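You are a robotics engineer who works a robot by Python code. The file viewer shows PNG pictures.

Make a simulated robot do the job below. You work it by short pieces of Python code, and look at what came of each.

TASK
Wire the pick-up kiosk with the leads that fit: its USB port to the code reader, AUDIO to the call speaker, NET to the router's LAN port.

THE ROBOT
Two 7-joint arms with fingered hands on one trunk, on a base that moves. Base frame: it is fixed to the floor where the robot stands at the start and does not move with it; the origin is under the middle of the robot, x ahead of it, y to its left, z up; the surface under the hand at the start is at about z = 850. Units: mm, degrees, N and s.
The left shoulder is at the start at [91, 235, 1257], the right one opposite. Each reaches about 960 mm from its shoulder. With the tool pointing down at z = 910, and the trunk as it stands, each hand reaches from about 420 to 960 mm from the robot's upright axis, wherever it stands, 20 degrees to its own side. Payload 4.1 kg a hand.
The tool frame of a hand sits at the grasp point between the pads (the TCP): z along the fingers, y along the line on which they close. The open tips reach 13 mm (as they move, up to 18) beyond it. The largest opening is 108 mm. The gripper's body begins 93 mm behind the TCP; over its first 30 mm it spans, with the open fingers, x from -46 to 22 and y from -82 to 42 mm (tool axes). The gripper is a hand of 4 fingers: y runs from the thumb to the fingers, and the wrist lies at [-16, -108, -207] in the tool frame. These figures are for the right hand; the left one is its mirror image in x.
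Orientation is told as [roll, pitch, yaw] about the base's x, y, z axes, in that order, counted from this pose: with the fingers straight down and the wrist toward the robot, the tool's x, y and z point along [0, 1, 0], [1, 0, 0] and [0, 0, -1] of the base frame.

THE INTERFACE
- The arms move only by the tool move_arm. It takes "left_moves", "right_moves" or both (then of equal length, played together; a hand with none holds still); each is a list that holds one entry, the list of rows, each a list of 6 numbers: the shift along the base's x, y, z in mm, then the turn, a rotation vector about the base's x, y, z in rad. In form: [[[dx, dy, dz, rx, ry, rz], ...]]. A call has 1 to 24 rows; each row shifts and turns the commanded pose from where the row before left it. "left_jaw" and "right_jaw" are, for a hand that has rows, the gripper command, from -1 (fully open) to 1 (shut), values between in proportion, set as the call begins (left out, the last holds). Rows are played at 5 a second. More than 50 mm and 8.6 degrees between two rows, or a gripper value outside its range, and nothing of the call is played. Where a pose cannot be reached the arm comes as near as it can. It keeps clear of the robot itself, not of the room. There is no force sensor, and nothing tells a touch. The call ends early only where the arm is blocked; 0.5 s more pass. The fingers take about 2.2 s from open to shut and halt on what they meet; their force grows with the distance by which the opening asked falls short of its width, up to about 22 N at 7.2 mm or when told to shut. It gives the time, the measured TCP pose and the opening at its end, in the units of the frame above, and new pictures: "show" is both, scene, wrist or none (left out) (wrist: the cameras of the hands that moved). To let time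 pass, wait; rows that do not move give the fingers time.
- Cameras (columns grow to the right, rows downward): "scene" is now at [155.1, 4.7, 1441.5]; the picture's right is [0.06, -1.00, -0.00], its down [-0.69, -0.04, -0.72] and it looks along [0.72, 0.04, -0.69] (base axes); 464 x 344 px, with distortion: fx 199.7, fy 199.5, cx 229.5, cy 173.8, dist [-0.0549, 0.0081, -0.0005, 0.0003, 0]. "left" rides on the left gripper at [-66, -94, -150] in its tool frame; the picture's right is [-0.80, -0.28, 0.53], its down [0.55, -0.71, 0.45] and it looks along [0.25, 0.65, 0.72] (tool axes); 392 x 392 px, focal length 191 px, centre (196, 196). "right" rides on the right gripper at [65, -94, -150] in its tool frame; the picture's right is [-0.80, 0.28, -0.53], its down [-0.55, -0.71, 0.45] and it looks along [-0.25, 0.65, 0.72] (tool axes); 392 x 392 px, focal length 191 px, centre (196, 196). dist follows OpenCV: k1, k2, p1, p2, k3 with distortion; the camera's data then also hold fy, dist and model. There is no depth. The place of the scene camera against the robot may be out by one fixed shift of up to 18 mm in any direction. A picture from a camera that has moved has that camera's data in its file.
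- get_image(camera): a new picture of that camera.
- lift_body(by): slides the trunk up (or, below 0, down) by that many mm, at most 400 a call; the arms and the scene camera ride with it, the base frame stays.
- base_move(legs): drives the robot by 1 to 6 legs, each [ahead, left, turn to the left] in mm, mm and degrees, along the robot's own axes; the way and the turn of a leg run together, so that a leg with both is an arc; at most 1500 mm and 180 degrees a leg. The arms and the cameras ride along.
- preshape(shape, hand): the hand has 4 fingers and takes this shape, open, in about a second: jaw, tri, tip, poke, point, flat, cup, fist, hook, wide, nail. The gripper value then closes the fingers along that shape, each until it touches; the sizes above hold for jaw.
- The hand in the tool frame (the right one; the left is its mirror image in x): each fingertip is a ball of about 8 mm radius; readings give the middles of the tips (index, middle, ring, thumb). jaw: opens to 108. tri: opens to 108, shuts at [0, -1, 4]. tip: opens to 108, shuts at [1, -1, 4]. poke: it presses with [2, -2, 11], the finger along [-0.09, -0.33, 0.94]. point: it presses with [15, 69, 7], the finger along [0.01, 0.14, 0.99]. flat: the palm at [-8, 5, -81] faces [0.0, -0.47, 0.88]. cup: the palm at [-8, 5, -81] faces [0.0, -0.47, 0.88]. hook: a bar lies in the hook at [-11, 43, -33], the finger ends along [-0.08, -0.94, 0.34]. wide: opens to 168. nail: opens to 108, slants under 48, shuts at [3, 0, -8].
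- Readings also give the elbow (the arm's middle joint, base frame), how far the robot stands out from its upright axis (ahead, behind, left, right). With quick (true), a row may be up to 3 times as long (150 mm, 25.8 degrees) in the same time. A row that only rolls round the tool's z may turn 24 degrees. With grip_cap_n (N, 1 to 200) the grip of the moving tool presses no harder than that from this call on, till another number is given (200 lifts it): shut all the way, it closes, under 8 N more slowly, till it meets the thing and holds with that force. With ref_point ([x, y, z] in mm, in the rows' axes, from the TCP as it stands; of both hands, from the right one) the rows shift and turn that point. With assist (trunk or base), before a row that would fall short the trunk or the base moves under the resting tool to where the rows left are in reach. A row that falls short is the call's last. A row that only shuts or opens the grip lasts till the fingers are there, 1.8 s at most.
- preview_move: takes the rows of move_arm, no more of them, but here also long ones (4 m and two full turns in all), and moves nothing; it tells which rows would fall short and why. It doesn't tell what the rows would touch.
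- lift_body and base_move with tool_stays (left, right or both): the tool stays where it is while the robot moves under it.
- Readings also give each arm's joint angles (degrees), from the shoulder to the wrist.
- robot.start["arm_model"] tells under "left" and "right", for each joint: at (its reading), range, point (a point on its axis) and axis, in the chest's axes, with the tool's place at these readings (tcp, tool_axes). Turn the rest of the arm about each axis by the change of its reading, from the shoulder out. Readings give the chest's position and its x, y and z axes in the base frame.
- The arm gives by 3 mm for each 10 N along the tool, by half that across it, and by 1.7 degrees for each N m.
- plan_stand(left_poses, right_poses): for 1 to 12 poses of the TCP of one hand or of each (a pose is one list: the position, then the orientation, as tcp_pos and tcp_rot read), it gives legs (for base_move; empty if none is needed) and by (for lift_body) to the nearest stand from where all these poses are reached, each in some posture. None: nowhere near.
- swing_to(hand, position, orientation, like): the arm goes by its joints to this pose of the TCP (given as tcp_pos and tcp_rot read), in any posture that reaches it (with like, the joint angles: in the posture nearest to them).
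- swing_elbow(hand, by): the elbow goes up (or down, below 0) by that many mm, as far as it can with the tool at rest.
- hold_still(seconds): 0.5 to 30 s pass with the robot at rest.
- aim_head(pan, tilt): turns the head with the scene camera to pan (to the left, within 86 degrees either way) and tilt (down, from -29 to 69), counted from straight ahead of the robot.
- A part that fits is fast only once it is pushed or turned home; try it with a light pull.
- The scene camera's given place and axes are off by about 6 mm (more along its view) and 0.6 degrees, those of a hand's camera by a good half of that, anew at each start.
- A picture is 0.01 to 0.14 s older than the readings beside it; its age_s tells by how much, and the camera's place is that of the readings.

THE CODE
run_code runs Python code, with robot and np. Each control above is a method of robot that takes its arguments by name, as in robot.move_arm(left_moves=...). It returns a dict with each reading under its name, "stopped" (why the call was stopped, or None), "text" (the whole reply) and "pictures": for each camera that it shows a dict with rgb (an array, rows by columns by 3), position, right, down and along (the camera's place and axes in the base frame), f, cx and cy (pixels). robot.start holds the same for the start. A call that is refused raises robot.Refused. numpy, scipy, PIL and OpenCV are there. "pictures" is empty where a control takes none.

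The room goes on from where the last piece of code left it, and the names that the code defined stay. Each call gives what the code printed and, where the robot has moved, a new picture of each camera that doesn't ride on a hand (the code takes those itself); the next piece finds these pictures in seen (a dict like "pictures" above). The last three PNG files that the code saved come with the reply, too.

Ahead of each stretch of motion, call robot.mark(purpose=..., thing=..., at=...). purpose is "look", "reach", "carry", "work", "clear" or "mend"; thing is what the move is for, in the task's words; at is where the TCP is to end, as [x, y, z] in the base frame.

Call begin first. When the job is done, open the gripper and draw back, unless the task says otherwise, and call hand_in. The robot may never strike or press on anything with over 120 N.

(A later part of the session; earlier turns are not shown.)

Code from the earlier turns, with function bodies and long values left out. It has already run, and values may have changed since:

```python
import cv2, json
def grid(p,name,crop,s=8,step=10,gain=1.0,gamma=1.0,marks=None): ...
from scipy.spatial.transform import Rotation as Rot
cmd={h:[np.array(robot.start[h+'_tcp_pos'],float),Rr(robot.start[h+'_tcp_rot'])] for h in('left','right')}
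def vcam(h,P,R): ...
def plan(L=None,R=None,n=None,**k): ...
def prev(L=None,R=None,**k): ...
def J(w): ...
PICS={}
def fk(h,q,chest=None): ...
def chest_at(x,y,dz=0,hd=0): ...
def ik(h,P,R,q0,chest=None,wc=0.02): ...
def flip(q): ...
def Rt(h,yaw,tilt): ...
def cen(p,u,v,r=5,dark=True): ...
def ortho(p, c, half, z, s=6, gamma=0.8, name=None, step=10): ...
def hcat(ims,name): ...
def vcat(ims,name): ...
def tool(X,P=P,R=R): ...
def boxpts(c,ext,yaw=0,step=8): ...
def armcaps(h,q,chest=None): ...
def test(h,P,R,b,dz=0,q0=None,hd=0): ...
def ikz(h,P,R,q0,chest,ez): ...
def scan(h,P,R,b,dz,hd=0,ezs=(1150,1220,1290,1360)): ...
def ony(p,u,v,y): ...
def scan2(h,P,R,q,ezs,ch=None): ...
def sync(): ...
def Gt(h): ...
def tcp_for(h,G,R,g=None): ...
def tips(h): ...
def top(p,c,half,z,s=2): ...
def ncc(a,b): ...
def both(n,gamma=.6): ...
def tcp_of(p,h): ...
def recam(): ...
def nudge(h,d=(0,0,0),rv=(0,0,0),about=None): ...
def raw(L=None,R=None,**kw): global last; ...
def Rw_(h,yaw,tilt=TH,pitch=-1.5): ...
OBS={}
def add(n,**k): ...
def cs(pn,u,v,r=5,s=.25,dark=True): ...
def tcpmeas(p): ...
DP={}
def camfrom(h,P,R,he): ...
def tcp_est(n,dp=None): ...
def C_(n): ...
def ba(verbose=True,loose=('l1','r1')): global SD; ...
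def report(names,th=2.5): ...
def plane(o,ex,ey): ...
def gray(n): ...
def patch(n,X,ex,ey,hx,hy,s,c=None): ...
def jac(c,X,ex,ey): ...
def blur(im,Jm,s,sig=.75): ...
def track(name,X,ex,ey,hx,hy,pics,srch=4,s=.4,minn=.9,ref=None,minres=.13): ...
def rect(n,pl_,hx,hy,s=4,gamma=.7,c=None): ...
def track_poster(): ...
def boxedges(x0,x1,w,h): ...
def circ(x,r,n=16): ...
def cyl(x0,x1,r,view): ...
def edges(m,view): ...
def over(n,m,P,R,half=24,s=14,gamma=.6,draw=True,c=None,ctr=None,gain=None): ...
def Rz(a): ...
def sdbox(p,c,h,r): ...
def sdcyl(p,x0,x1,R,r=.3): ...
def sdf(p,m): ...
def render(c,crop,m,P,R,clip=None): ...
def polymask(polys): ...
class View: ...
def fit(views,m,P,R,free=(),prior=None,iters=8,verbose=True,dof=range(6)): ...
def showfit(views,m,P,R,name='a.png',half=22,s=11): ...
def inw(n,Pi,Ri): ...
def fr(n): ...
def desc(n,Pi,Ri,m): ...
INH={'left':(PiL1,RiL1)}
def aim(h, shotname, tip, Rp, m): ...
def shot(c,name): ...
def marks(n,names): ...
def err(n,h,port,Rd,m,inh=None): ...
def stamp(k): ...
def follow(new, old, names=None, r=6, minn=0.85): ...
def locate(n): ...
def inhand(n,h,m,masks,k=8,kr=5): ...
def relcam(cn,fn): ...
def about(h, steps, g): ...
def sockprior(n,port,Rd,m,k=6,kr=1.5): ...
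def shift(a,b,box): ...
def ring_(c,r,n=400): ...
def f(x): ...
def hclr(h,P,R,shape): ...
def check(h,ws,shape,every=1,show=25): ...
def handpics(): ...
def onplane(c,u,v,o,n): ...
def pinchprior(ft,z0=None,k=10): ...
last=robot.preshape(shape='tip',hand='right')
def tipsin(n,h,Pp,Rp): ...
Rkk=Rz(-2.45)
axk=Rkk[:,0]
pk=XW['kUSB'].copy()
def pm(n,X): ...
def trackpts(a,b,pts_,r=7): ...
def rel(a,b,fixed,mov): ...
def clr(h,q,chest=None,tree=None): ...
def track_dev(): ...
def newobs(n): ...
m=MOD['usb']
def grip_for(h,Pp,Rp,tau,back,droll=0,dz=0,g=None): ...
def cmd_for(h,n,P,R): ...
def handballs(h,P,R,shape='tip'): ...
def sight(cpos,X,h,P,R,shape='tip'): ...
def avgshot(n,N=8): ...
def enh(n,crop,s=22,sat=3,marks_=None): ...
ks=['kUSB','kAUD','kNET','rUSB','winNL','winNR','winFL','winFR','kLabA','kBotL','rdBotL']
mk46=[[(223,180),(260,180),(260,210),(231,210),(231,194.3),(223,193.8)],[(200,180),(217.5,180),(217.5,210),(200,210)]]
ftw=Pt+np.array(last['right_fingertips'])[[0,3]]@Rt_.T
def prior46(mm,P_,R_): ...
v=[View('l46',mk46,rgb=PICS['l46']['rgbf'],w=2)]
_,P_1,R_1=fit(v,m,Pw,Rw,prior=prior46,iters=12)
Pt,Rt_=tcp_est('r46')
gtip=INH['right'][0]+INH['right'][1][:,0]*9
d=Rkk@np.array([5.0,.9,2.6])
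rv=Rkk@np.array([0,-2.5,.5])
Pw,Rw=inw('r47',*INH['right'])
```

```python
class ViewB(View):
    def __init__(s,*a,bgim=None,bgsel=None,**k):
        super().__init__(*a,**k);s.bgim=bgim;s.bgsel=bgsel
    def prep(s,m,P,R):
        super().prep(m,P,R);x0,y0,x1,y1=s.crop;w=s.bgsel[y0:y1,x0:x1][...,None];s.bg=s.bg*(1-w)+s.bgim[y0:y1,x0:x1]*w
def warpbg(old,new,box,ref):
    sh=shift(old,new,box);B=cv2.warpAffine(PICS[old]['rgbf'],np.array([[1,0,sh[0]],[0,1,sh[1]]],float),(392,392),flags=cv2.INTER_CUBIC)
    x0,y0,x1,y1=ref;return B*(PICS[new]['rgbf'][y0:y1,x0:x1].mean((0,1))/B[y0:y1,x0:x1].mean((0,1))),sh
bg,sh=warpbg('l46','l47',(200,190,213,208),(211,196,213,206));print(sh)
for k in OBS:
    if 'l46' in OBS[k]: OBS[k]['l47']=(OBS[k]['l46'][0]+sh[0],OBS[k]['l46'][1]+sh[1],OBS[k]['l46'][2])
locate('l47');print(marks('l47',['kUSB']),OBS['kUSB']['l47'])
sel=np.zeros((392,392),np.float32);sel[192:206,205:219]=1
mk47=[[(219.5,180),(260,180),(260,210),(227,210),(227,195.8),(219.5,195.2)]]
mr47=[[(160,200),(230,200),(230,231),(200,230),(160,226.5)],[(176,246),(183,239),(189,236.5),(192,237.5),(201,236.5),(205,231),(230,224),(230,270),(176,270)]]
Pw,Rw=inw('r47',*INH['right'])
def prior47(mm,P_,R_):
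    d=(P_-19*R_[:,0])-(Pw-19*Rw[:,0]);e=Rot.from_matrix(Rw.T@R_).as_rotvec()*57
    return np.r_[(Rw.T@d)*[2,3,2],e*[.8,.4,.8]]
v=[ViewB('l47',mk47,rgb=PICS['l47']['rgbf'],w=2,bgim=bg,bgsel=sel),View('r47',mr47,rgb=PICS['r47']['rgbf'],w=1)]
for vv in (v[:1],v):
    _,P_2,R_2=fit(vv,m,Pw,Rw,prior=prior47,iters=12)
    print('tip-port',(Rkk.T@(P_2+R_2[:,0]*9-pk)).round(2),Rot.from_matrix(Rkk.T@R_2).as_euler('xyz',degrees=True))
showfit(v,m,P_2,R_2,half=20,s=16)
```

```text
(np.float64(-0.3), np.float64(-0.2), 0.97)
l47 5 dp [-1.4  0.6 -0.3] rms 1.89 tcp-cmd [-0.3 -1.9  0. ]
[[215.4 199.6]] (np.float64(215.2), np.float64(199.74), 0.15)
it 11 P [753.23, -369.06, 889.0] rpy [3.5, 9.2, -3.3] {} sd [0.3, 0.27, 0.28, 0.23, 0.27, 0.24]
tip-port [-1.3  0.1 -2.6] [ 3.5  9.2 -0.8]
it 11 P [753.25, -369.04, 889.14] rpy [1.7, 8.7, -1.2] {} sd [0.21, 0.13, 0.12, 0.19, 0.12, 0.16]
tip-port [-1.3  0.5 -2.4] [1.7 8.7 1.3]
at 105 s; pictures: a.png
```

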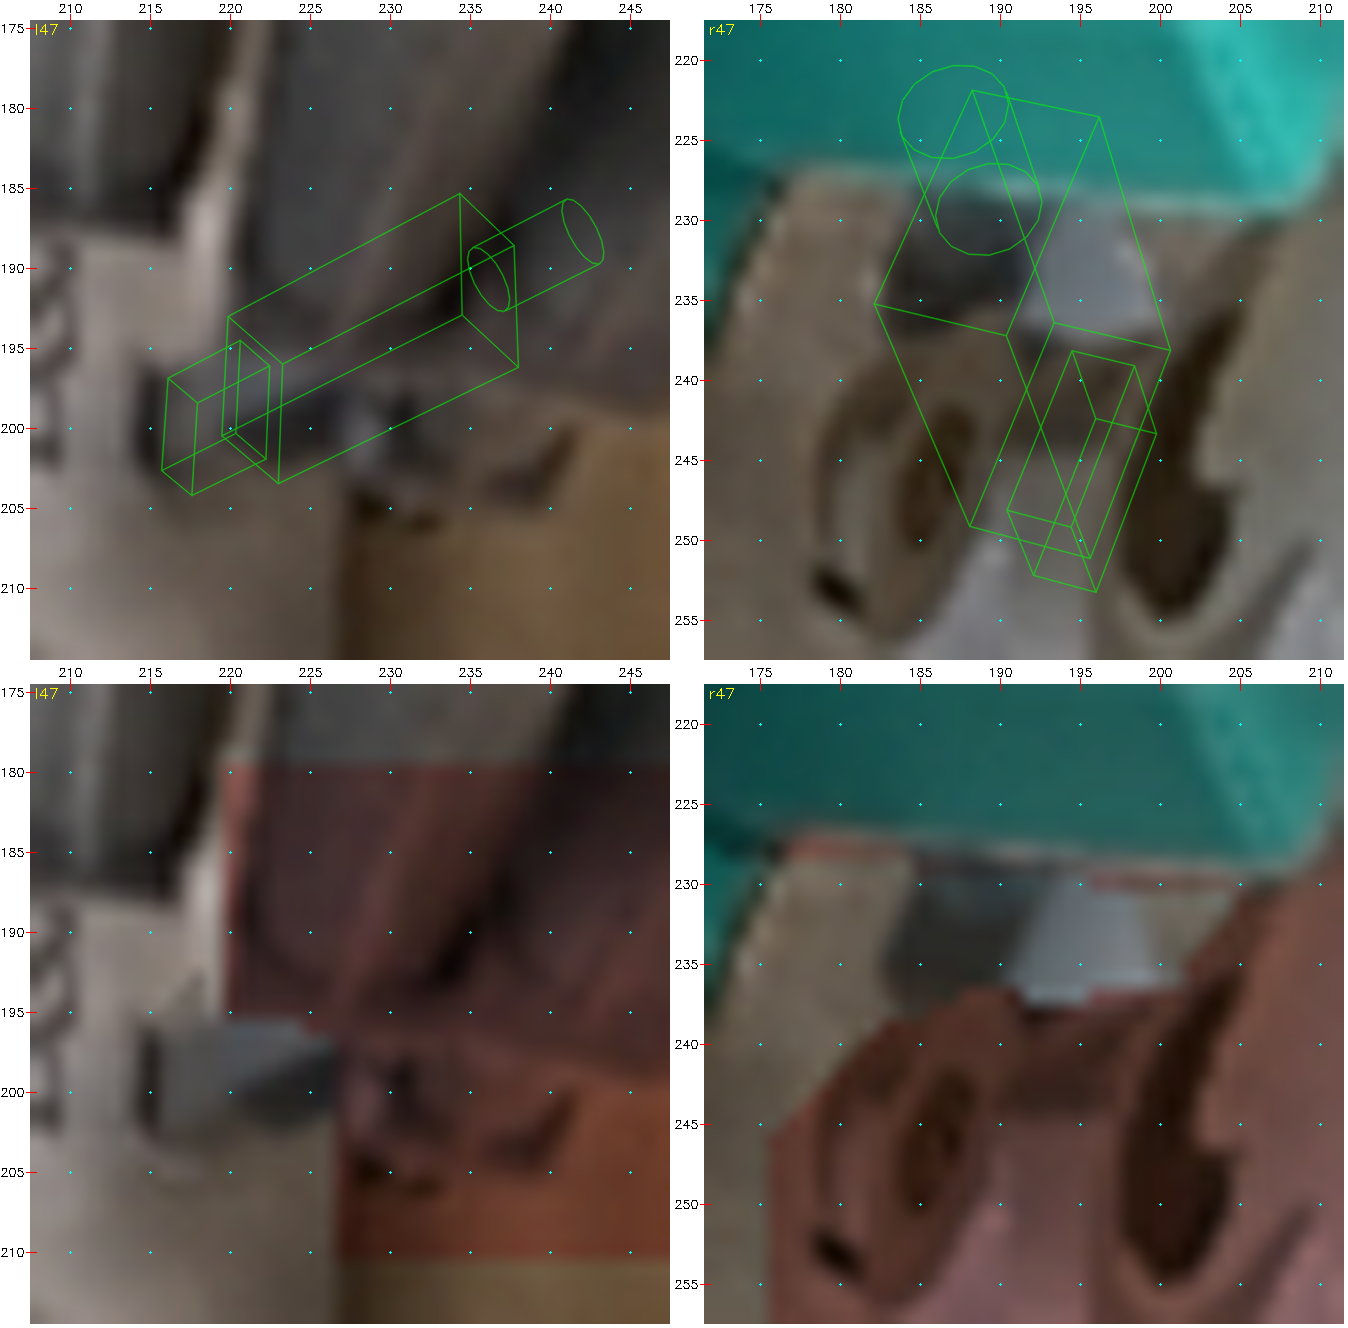

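```python
Pt,Rt_=tcp_est('r47');INH['right']=(Rt_.T@(P_2-Pt),Rt_.T@R_2)
raw(R=[list(Rkk@np.array([0,-.3,2.4]))])
def step(k,prevk,mkL,mkR,verbose=True,kp=(2,3,2)):
    stamp(k);avgshot('l'+k,6);avgshot('r'+k,6);l,r='l'+k,'r'+k;PICS[l]['tm']=PICS['l46']['tm']
    bg,sh=warpbg('l46',l,(200,190,213,208),(211,196,213,206))
    for kk in OBS:
        if 'l46' in OBS[kk]: OBS[kk][l]=(OBS[kk]['l46'][0]+sh[0],OBS[kk]['l46'][1]+sh[1],OBS[kk]['l46'][2])
    locate(l);follow(r,'r'+prevk);locate(r);err(r,'right',pk,Rkk,m)
    Pw,Rw=inw(r,*INH['right'])
    def pri(mm,P_,R_):
        d=(P_-19*R_[:,0])-(Pw-19*Rw[:,0]);e=Rot.from_matrix(Rw.T@R_).as_rotvec()*57
        return np.r_[(Rw.T@d)*kp,e*[.8,.4,.8]]
    v=[ViewB(l,mkL,rgb=PICS[l]['rgbf'],w=2,bgim=bg,bgsel=sel),View(r,mkR,rgb=PICS[r]['rgbf'],w=1)]
    _,P_,R_=fit(v,m,Pw,Rw,prior=pri,iters=12)
    print('tip-port',(Rkk.T@(P_+R_[:,0]*9-pk)).round(2),Rot.from_matrix(Rkk.T@R_).as_euler('xyz',degrees=True))
    showfit(v,m,P_,R_,half=20,s=16)
    hcat([enh(l,(203,182,248,214),20),enh(r,(170,210,215,255),15,sat=1)],'b.png')
    return P_,R_
mk48=[[(218.7,180),(260,180),(260,210),(226.2,210),(226.2,195.),(218.7,194.4)]]
P_3,R_3=step('48','47',mk48,mr47)
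```

```text
right pos [ 732.4 -366.3  898.5] rot [-38.0, 2.6, 87.4] err [ 0.7 -0.1  1.5] [0.  0.3 0. ] w 9.3 [[0.9, 12.4, 4.8], [0.2, -14.8, 3.1]]
l48 5 dp [-1.1  0.6 -0.2] rms 1.85 tcp-cmd [-0.  -1.9  0.1]
r48 14 dp [ 0.2  0.1 -0.8] rms 0.55 tcp-cmd [ 0.5 -0.2 -0.2]
r48 tip-port (axial,left,up) [-1.5, 0.46, 0.08] rpy [1.7 8.8 1.3]
it 3 P [753.09, -368.85, 892.48] rpy [1.8, 6.2, 0.2] {} sd [0.18, 0.15, 0.15, 0.21, 0.13, 0.18]
tip-port [-1.4  0.9  1.4] [1.8 6.2 2.7]
at 106 s; pictures: scene, a.png, b.png
```

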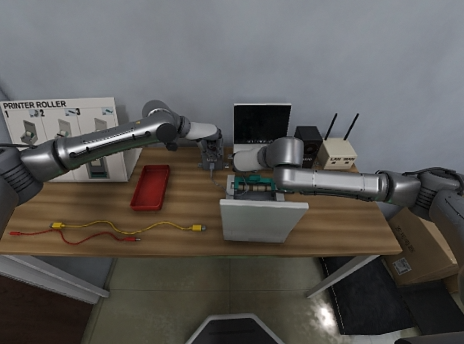

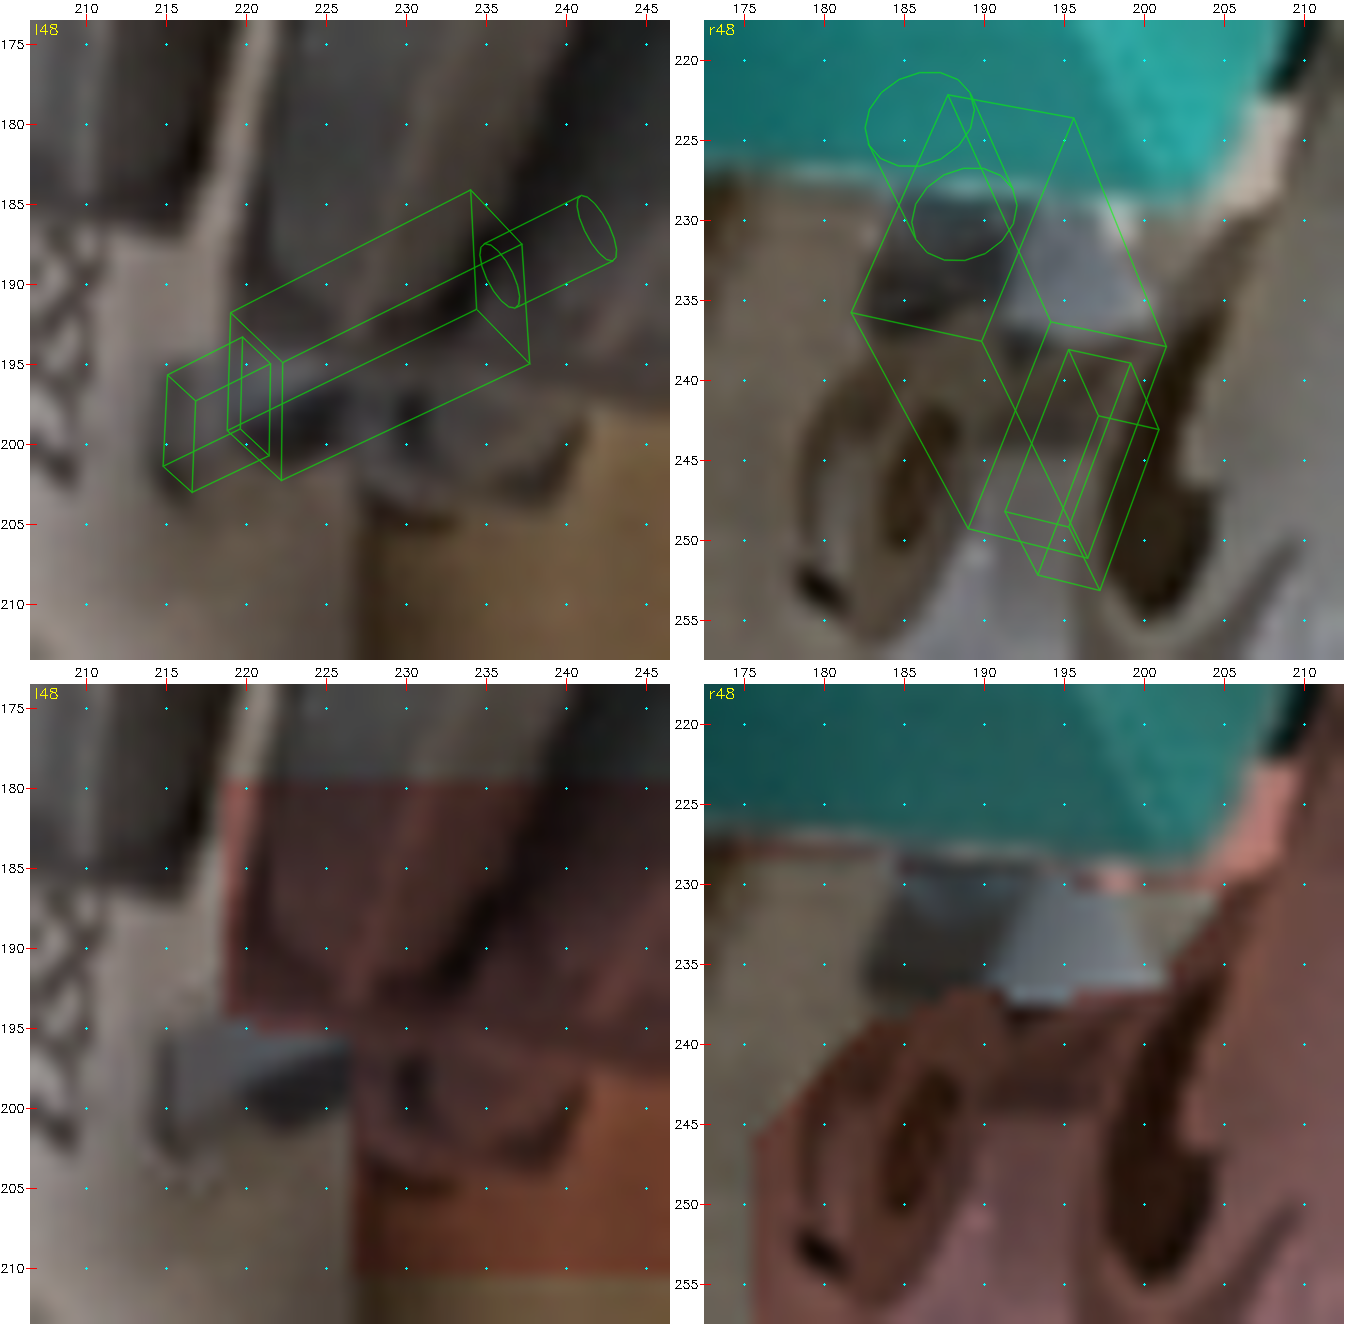

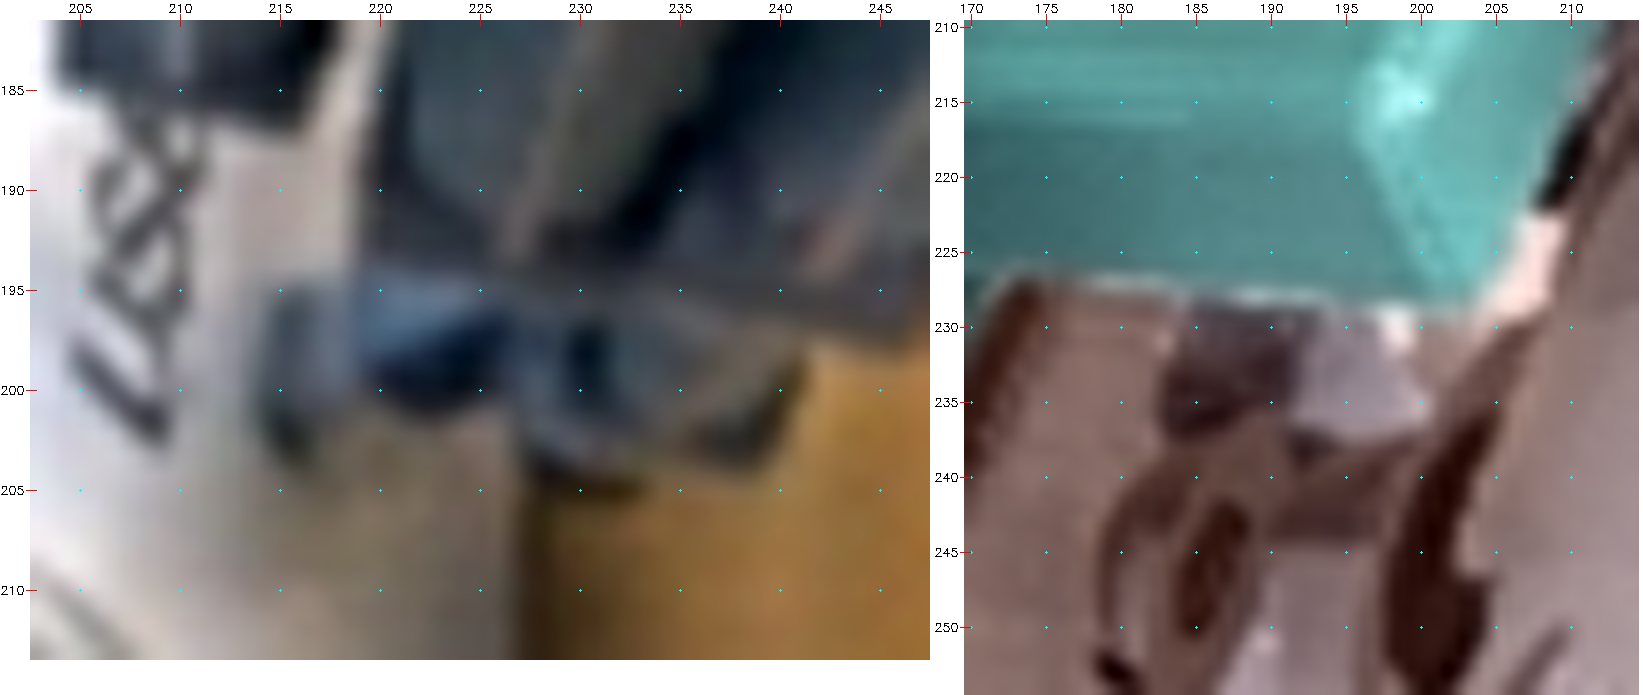

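```python
raw(R=[list(Rkk@np.array(d)) for d in([.6,-.3,-.6],[1.7,0,-.1],[1.7,0,-.2])])
mk49=[[(216.7,180),(260,180),(260,210),(224.2,210),(224.2,196.),(216.7,195.4)]]
mr49=[[(160,200),(230,200),(230,226),(200,225),(160,221.5)],mr47[1]]
P_4,R_4=step('49','48',mk49,mr49)
```

```text
right pos [ 736.6 -366.7  896. ] rot [-38.0, 2.6, 87.4] err [ 0.9 -0.  -0.1] [0.  0.3 0. ] w 9.1 [[0.9, 12.4, 4.8], [0.2, -14.8, 3.1]]
l49 5 dp [-1.4  0.5 -0.2] rms 1.87 tcp-cmd [-0.4 -2.   0.1]
r49 14 dp [-0.4 -0.4  0.2] rms 0.64 tcp-cmd [-0.3 -0.7 -0.6]
r49 tip-port (axial,left,up) [1.69, -0.37, -1.24] rpy [1.7 8.8 1.3]
it 11 P [756.19, -369.77, 891.07] rpy [1.4, 6.2, -1.5] {} sd [0.15, 0.12, 0.13, 0.17, 0.08, 0.13]
tip-port [ 1.7 -0.2 -0.1] [1.4 6.2 0.9]
at 107 s; pictures: scene, a.png, b.png
```

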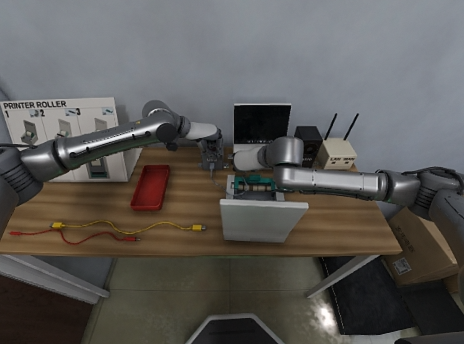

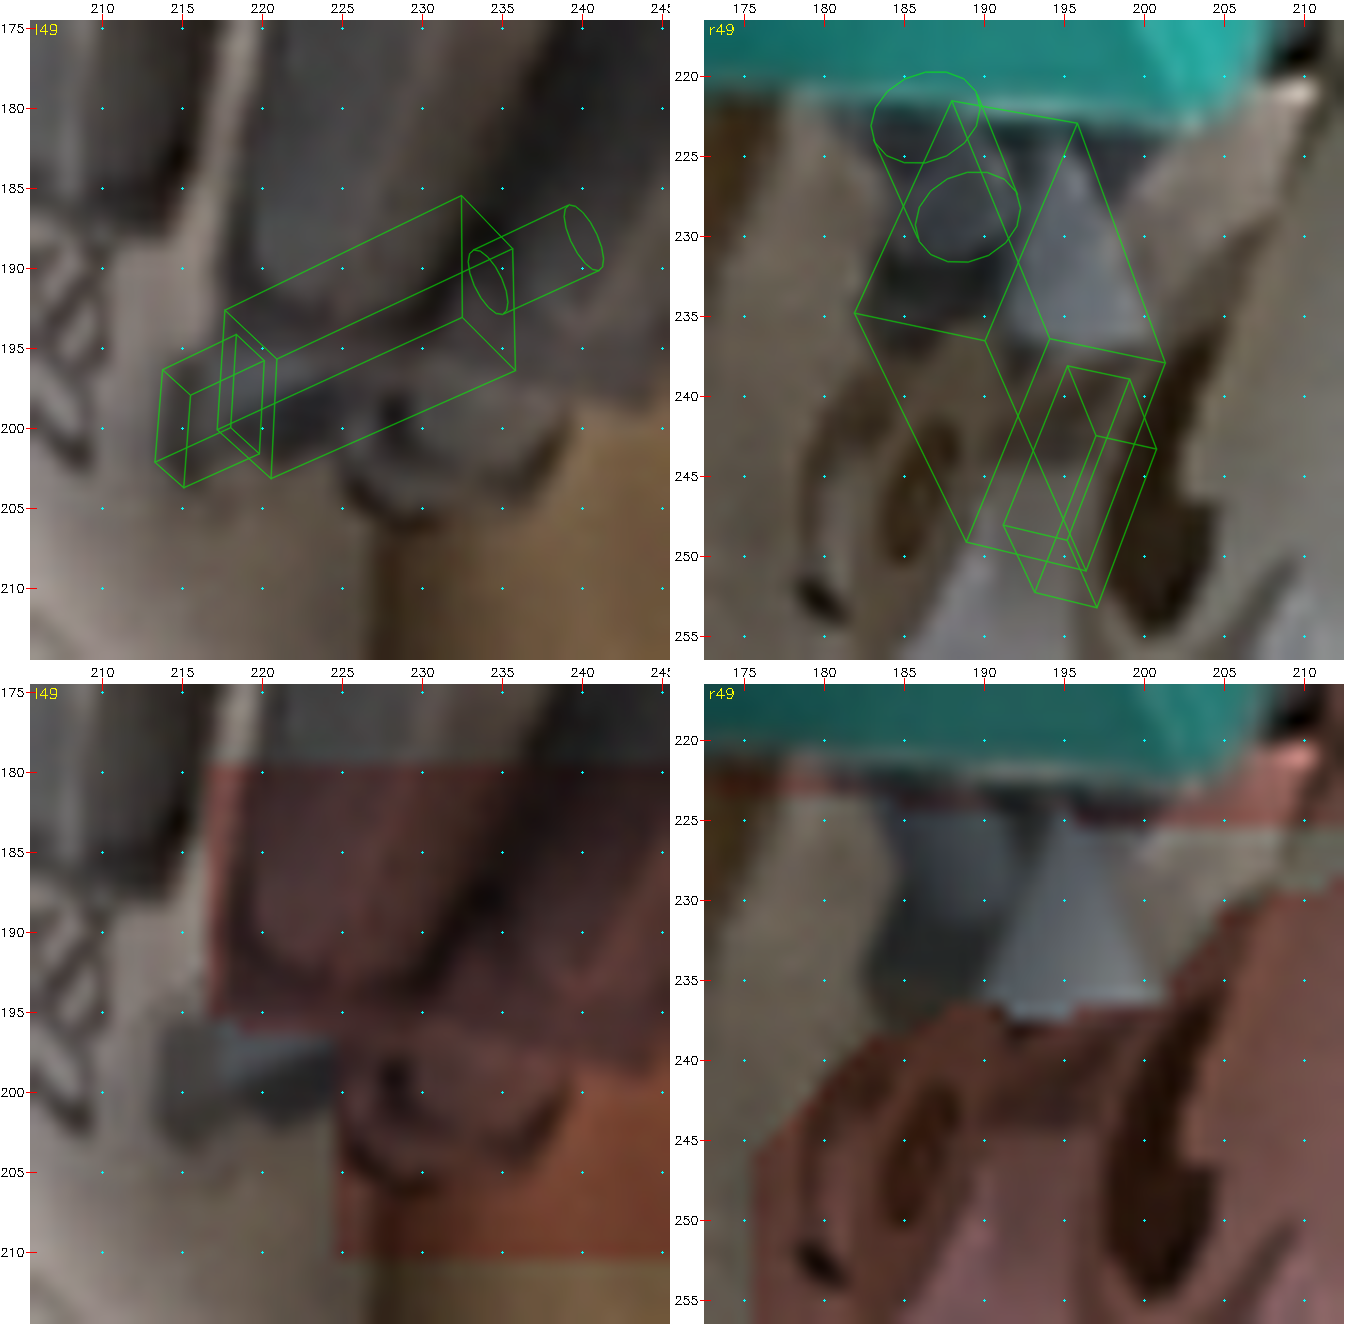

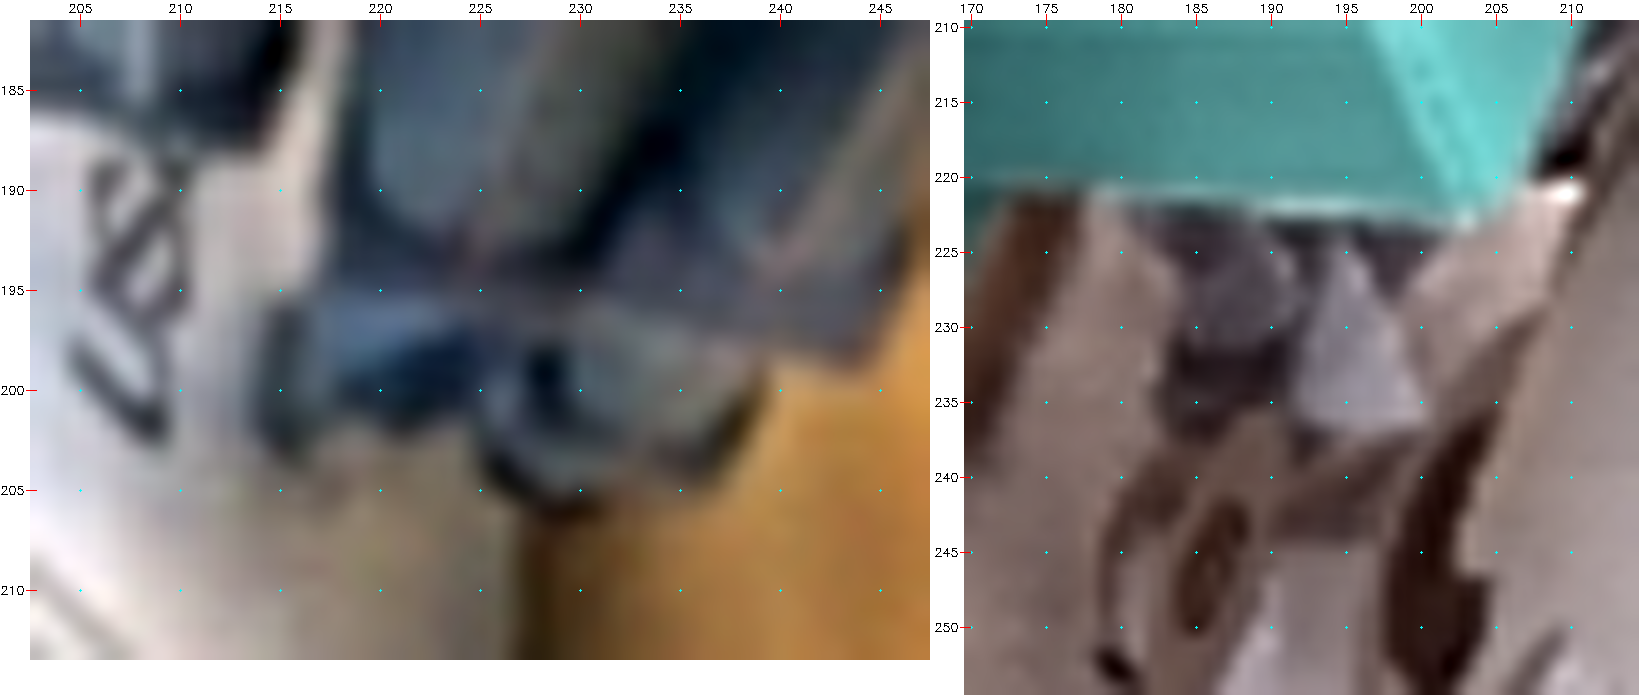

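```python
Pt,Rt_=tcp_est('r49');INH['right']=(Rt_.T@(P_4-Pt),Rt_.T@R_4)
raw(R=[list(Rkk@np.array(d)) for d in([1.4,.1,-.6],[1.4,.1,-.7],[1.4,0,-.7])])
mk50=[[(215.2,180),(260,180),(260,210),(222.5,210),(222.5,197.6),(215.2,197)],[(200,180),(215.2,180),(215.2,210),(200,210)]]
mr50=[[(160,200),(230,200),(230,221),(203,229),(198,227),(195,221),(190,219),(184,226),(160,216.5)],mr47[1]]
P_5,R_5=step('50','49',mk50,mr50)
```

```text
right pos [ 737.5 -368.6  894.5] rot [-38.1, 2.6, 87.3] err [-2.4 -1.9  0.4] [ 0.   0.2 -0.1] w 9.1 [[3.3, 11.2, 5.1], [0.3, -12.3, 3.5]]
l50 5 dp [-1.8  0.2  0.1] rms 1.82 tcp-cmd [-0.8 -2.3  0.4]
r50 14 dp [0.6 0.2 0.2] rms 0.74 tcp-cmd [-2.5 -1.4  0. ]
r50 tip-port (axial,left,up) [3.81, -0.86, -1.43] rpy [1.4 6.2 0.8]
it 11 P [757.54, -369.64, 889.96] rpy [-3.0, 2.4, -0.6] {} sd [0.18, 0.14, 0.14, 0.17, 0.12, 0.13]
tip-port [ 3.1  0.1 -0.6] [-3.   2.4  1.8]
at 108 s; pictures: scene, a.png, b.png
```

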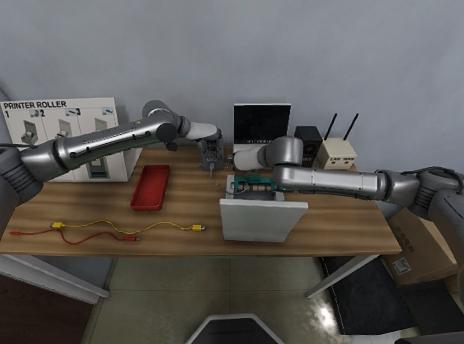

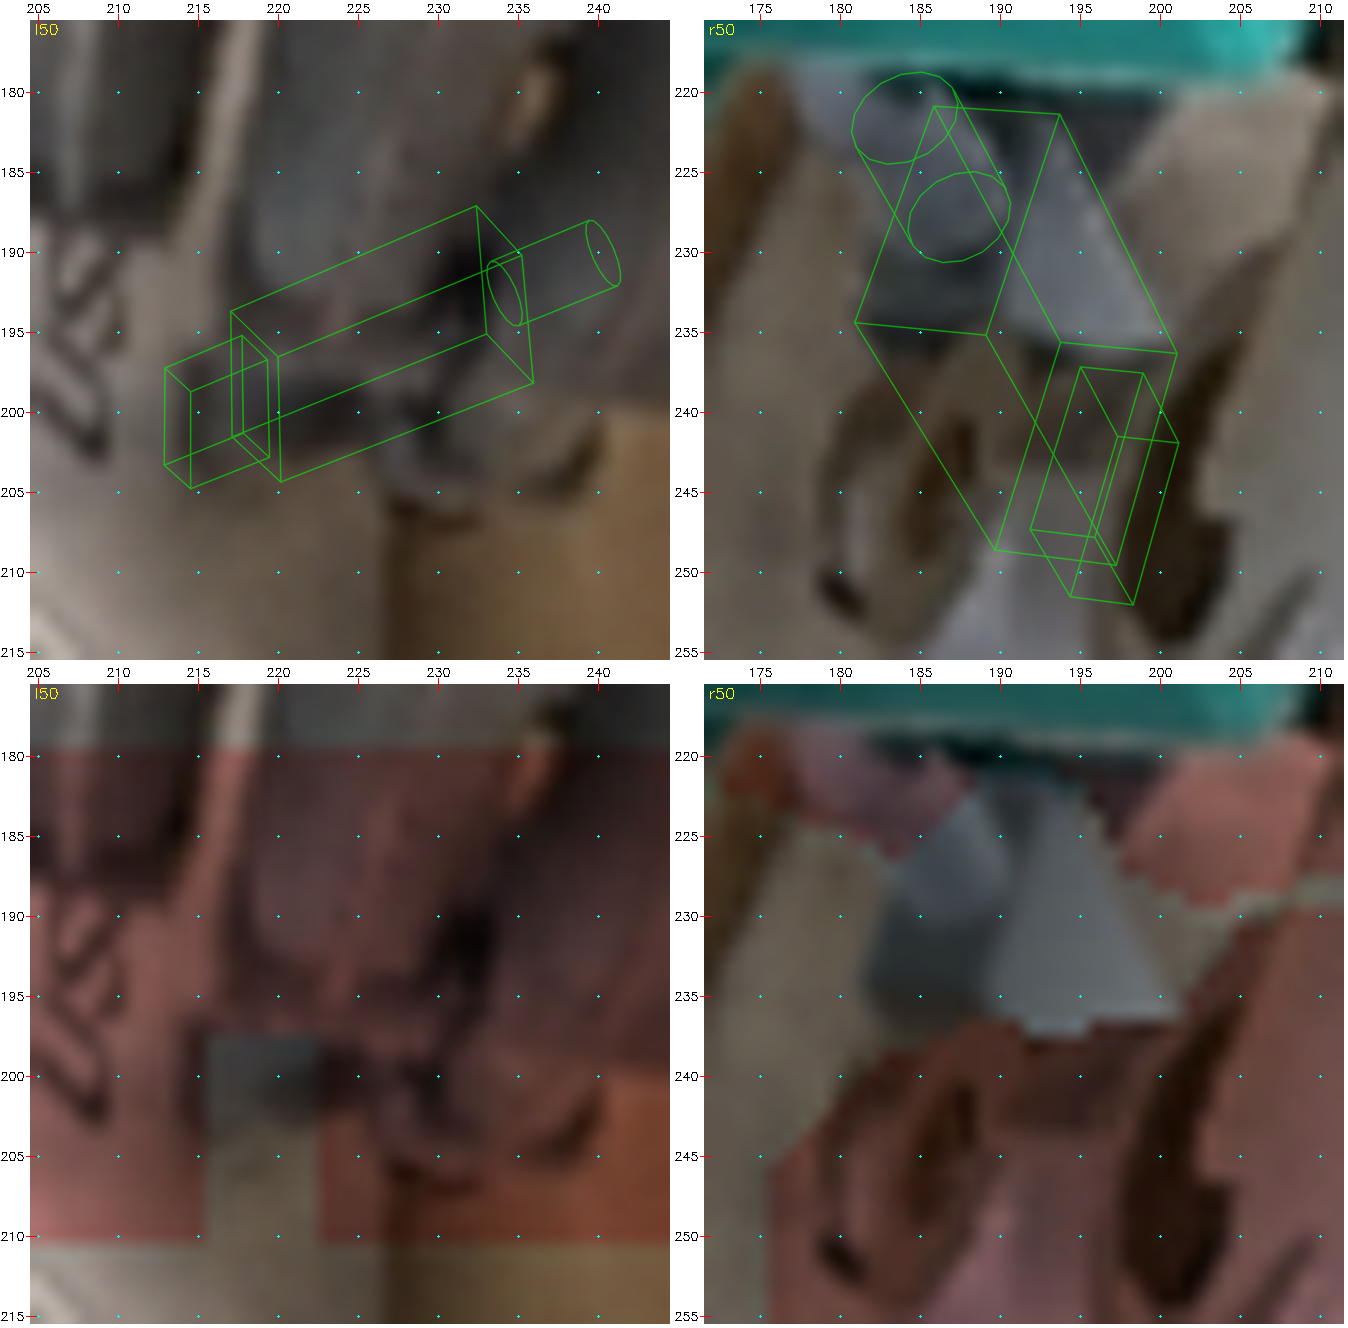

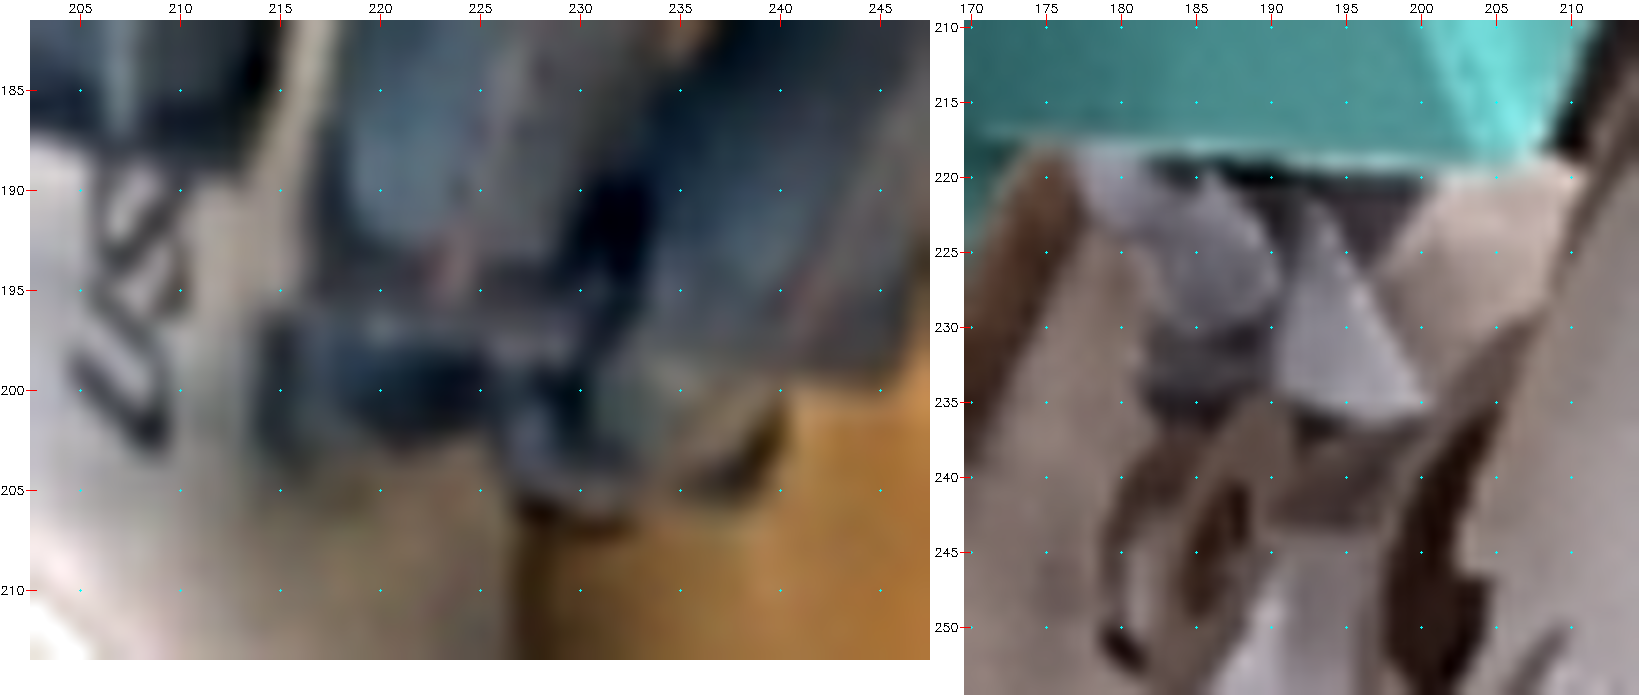

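```python
tipsin('r50','right',P_5,R_5)
print(Rkk.T@(tcp_est('r50')[0]-pk),Rkk.T@(tcp_est('r49')[0]-pk))
print(last['right_fingertips'],last['right_width'])
cr=(170,205,215,262)
hcat([grid(PICS[n],None,cr,11,5,gain=2.2 if n!='r45' else 1.8,gamma=.9) for n in('r45','r49','r50')],'a.png')
hcat([grid(PICS[n],None,(205,170,262,215),14,5,gain=2.,gamma=.9) for n in('l49','l50')],'b.png')
```

```text
ft [[3.3, 11.2, 5.1], [0.3, -12.3, 3.5]] in plug frame [[-19.1, 12.3, -2.6], [-18.7, -11.2, 0.4]]
[-26.1   0.5   3.9] [-28.2   1.1   5.3]
[[3.3, 11.2, 5.1], [-9.2, -3.1, -63.8], [-26.7, -3.7, -70.8], [0.3, -12.3, 3.5]] 9.1
at 108 s; pictures: a.png, b.png
```

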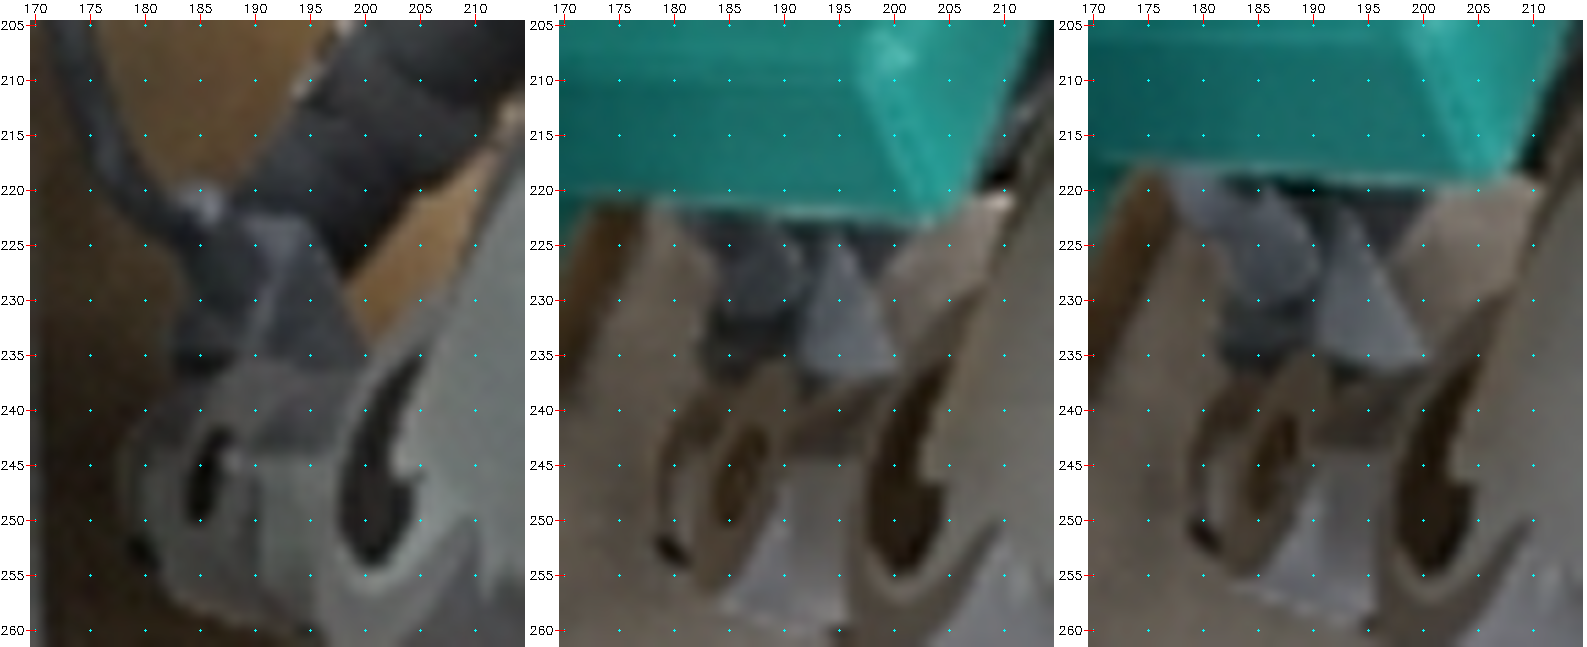

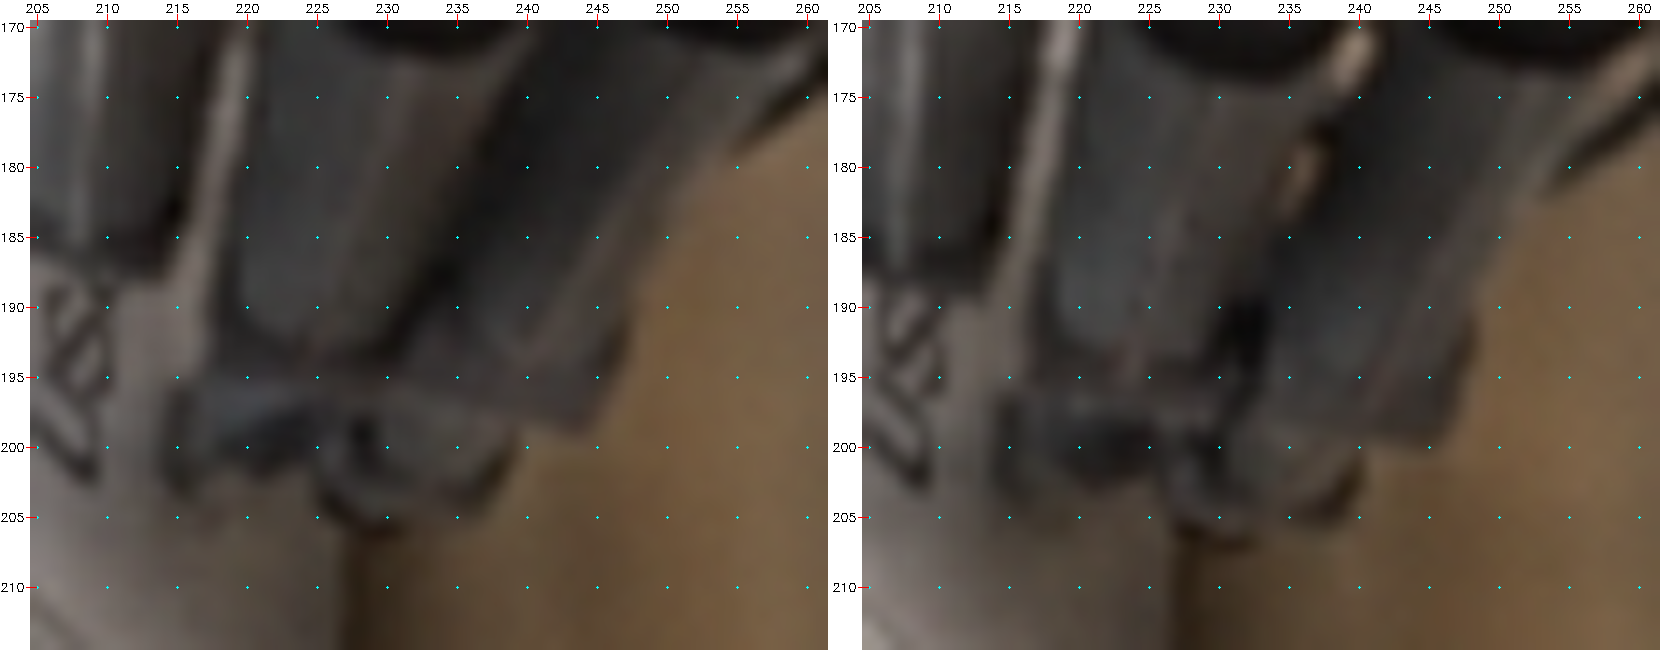

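```python
raw(R=[list(Rkk@np.array(d)) for d in([1.2,.3,.4],[1.6,.1,.2],[1.7,0,0])],right_jaw=1,grip_cap_n=22)
def look(k,prevk):
    stamp(k);avgshot('l'+k,6);avgshot('r'+k,6);l,r='l'+k,'r'+k;PICS[l]['tm']=PICS['l46']['tm']
    sh=shift('l46',l,(200,192,212,208))
    for kk in OBS:
        if 'l46' in OBS[kk]: OBS[kk][l]=(OBS[kk]['l46'][0]+sh[0],OBS[kk]['l46'][1]+sh[1],OBS[kk]['l46'][2])
    locate(l);follow(r,'r'+prevk);locate(r);print('tcp-port',Rkk.T@(tcp_est(r)[0]-pk),sh)
    hcat([enh(l,(203,182,248,214),20),enh(r,(170,210,215,255),15,sat=1)],'b.png')
    hcat([over(n,m,pk,Rkk,22,16) for n in(l,r)],'a.png')
look('51','50')
```

```text
right pos [ 740.2 -366.5  894.7] rot [-38.2, 2.5, 87.4] err [-4.2 -0.   0. ] [0.1 0.1 0. ] w 8.6 [[1.4, 12.5, 4.9], [0.3, -12.3, 3.5]]
l51 5 dp [-2.   0.2  0.1] rms 1.84 tcp-cmd [-0.9 -2.3  0.4]
r51 14 dp [ 0.5 -0.2 -0.2] rms 1.03 tcp-cmd [-4.7  0.4 -0.7]
tcp-port [-23.8   2.6   3.8] (np.float64(-0.5), np.float64(0.3), 0.91)
at 109 s; pictures: scene, b.png, a.png
```

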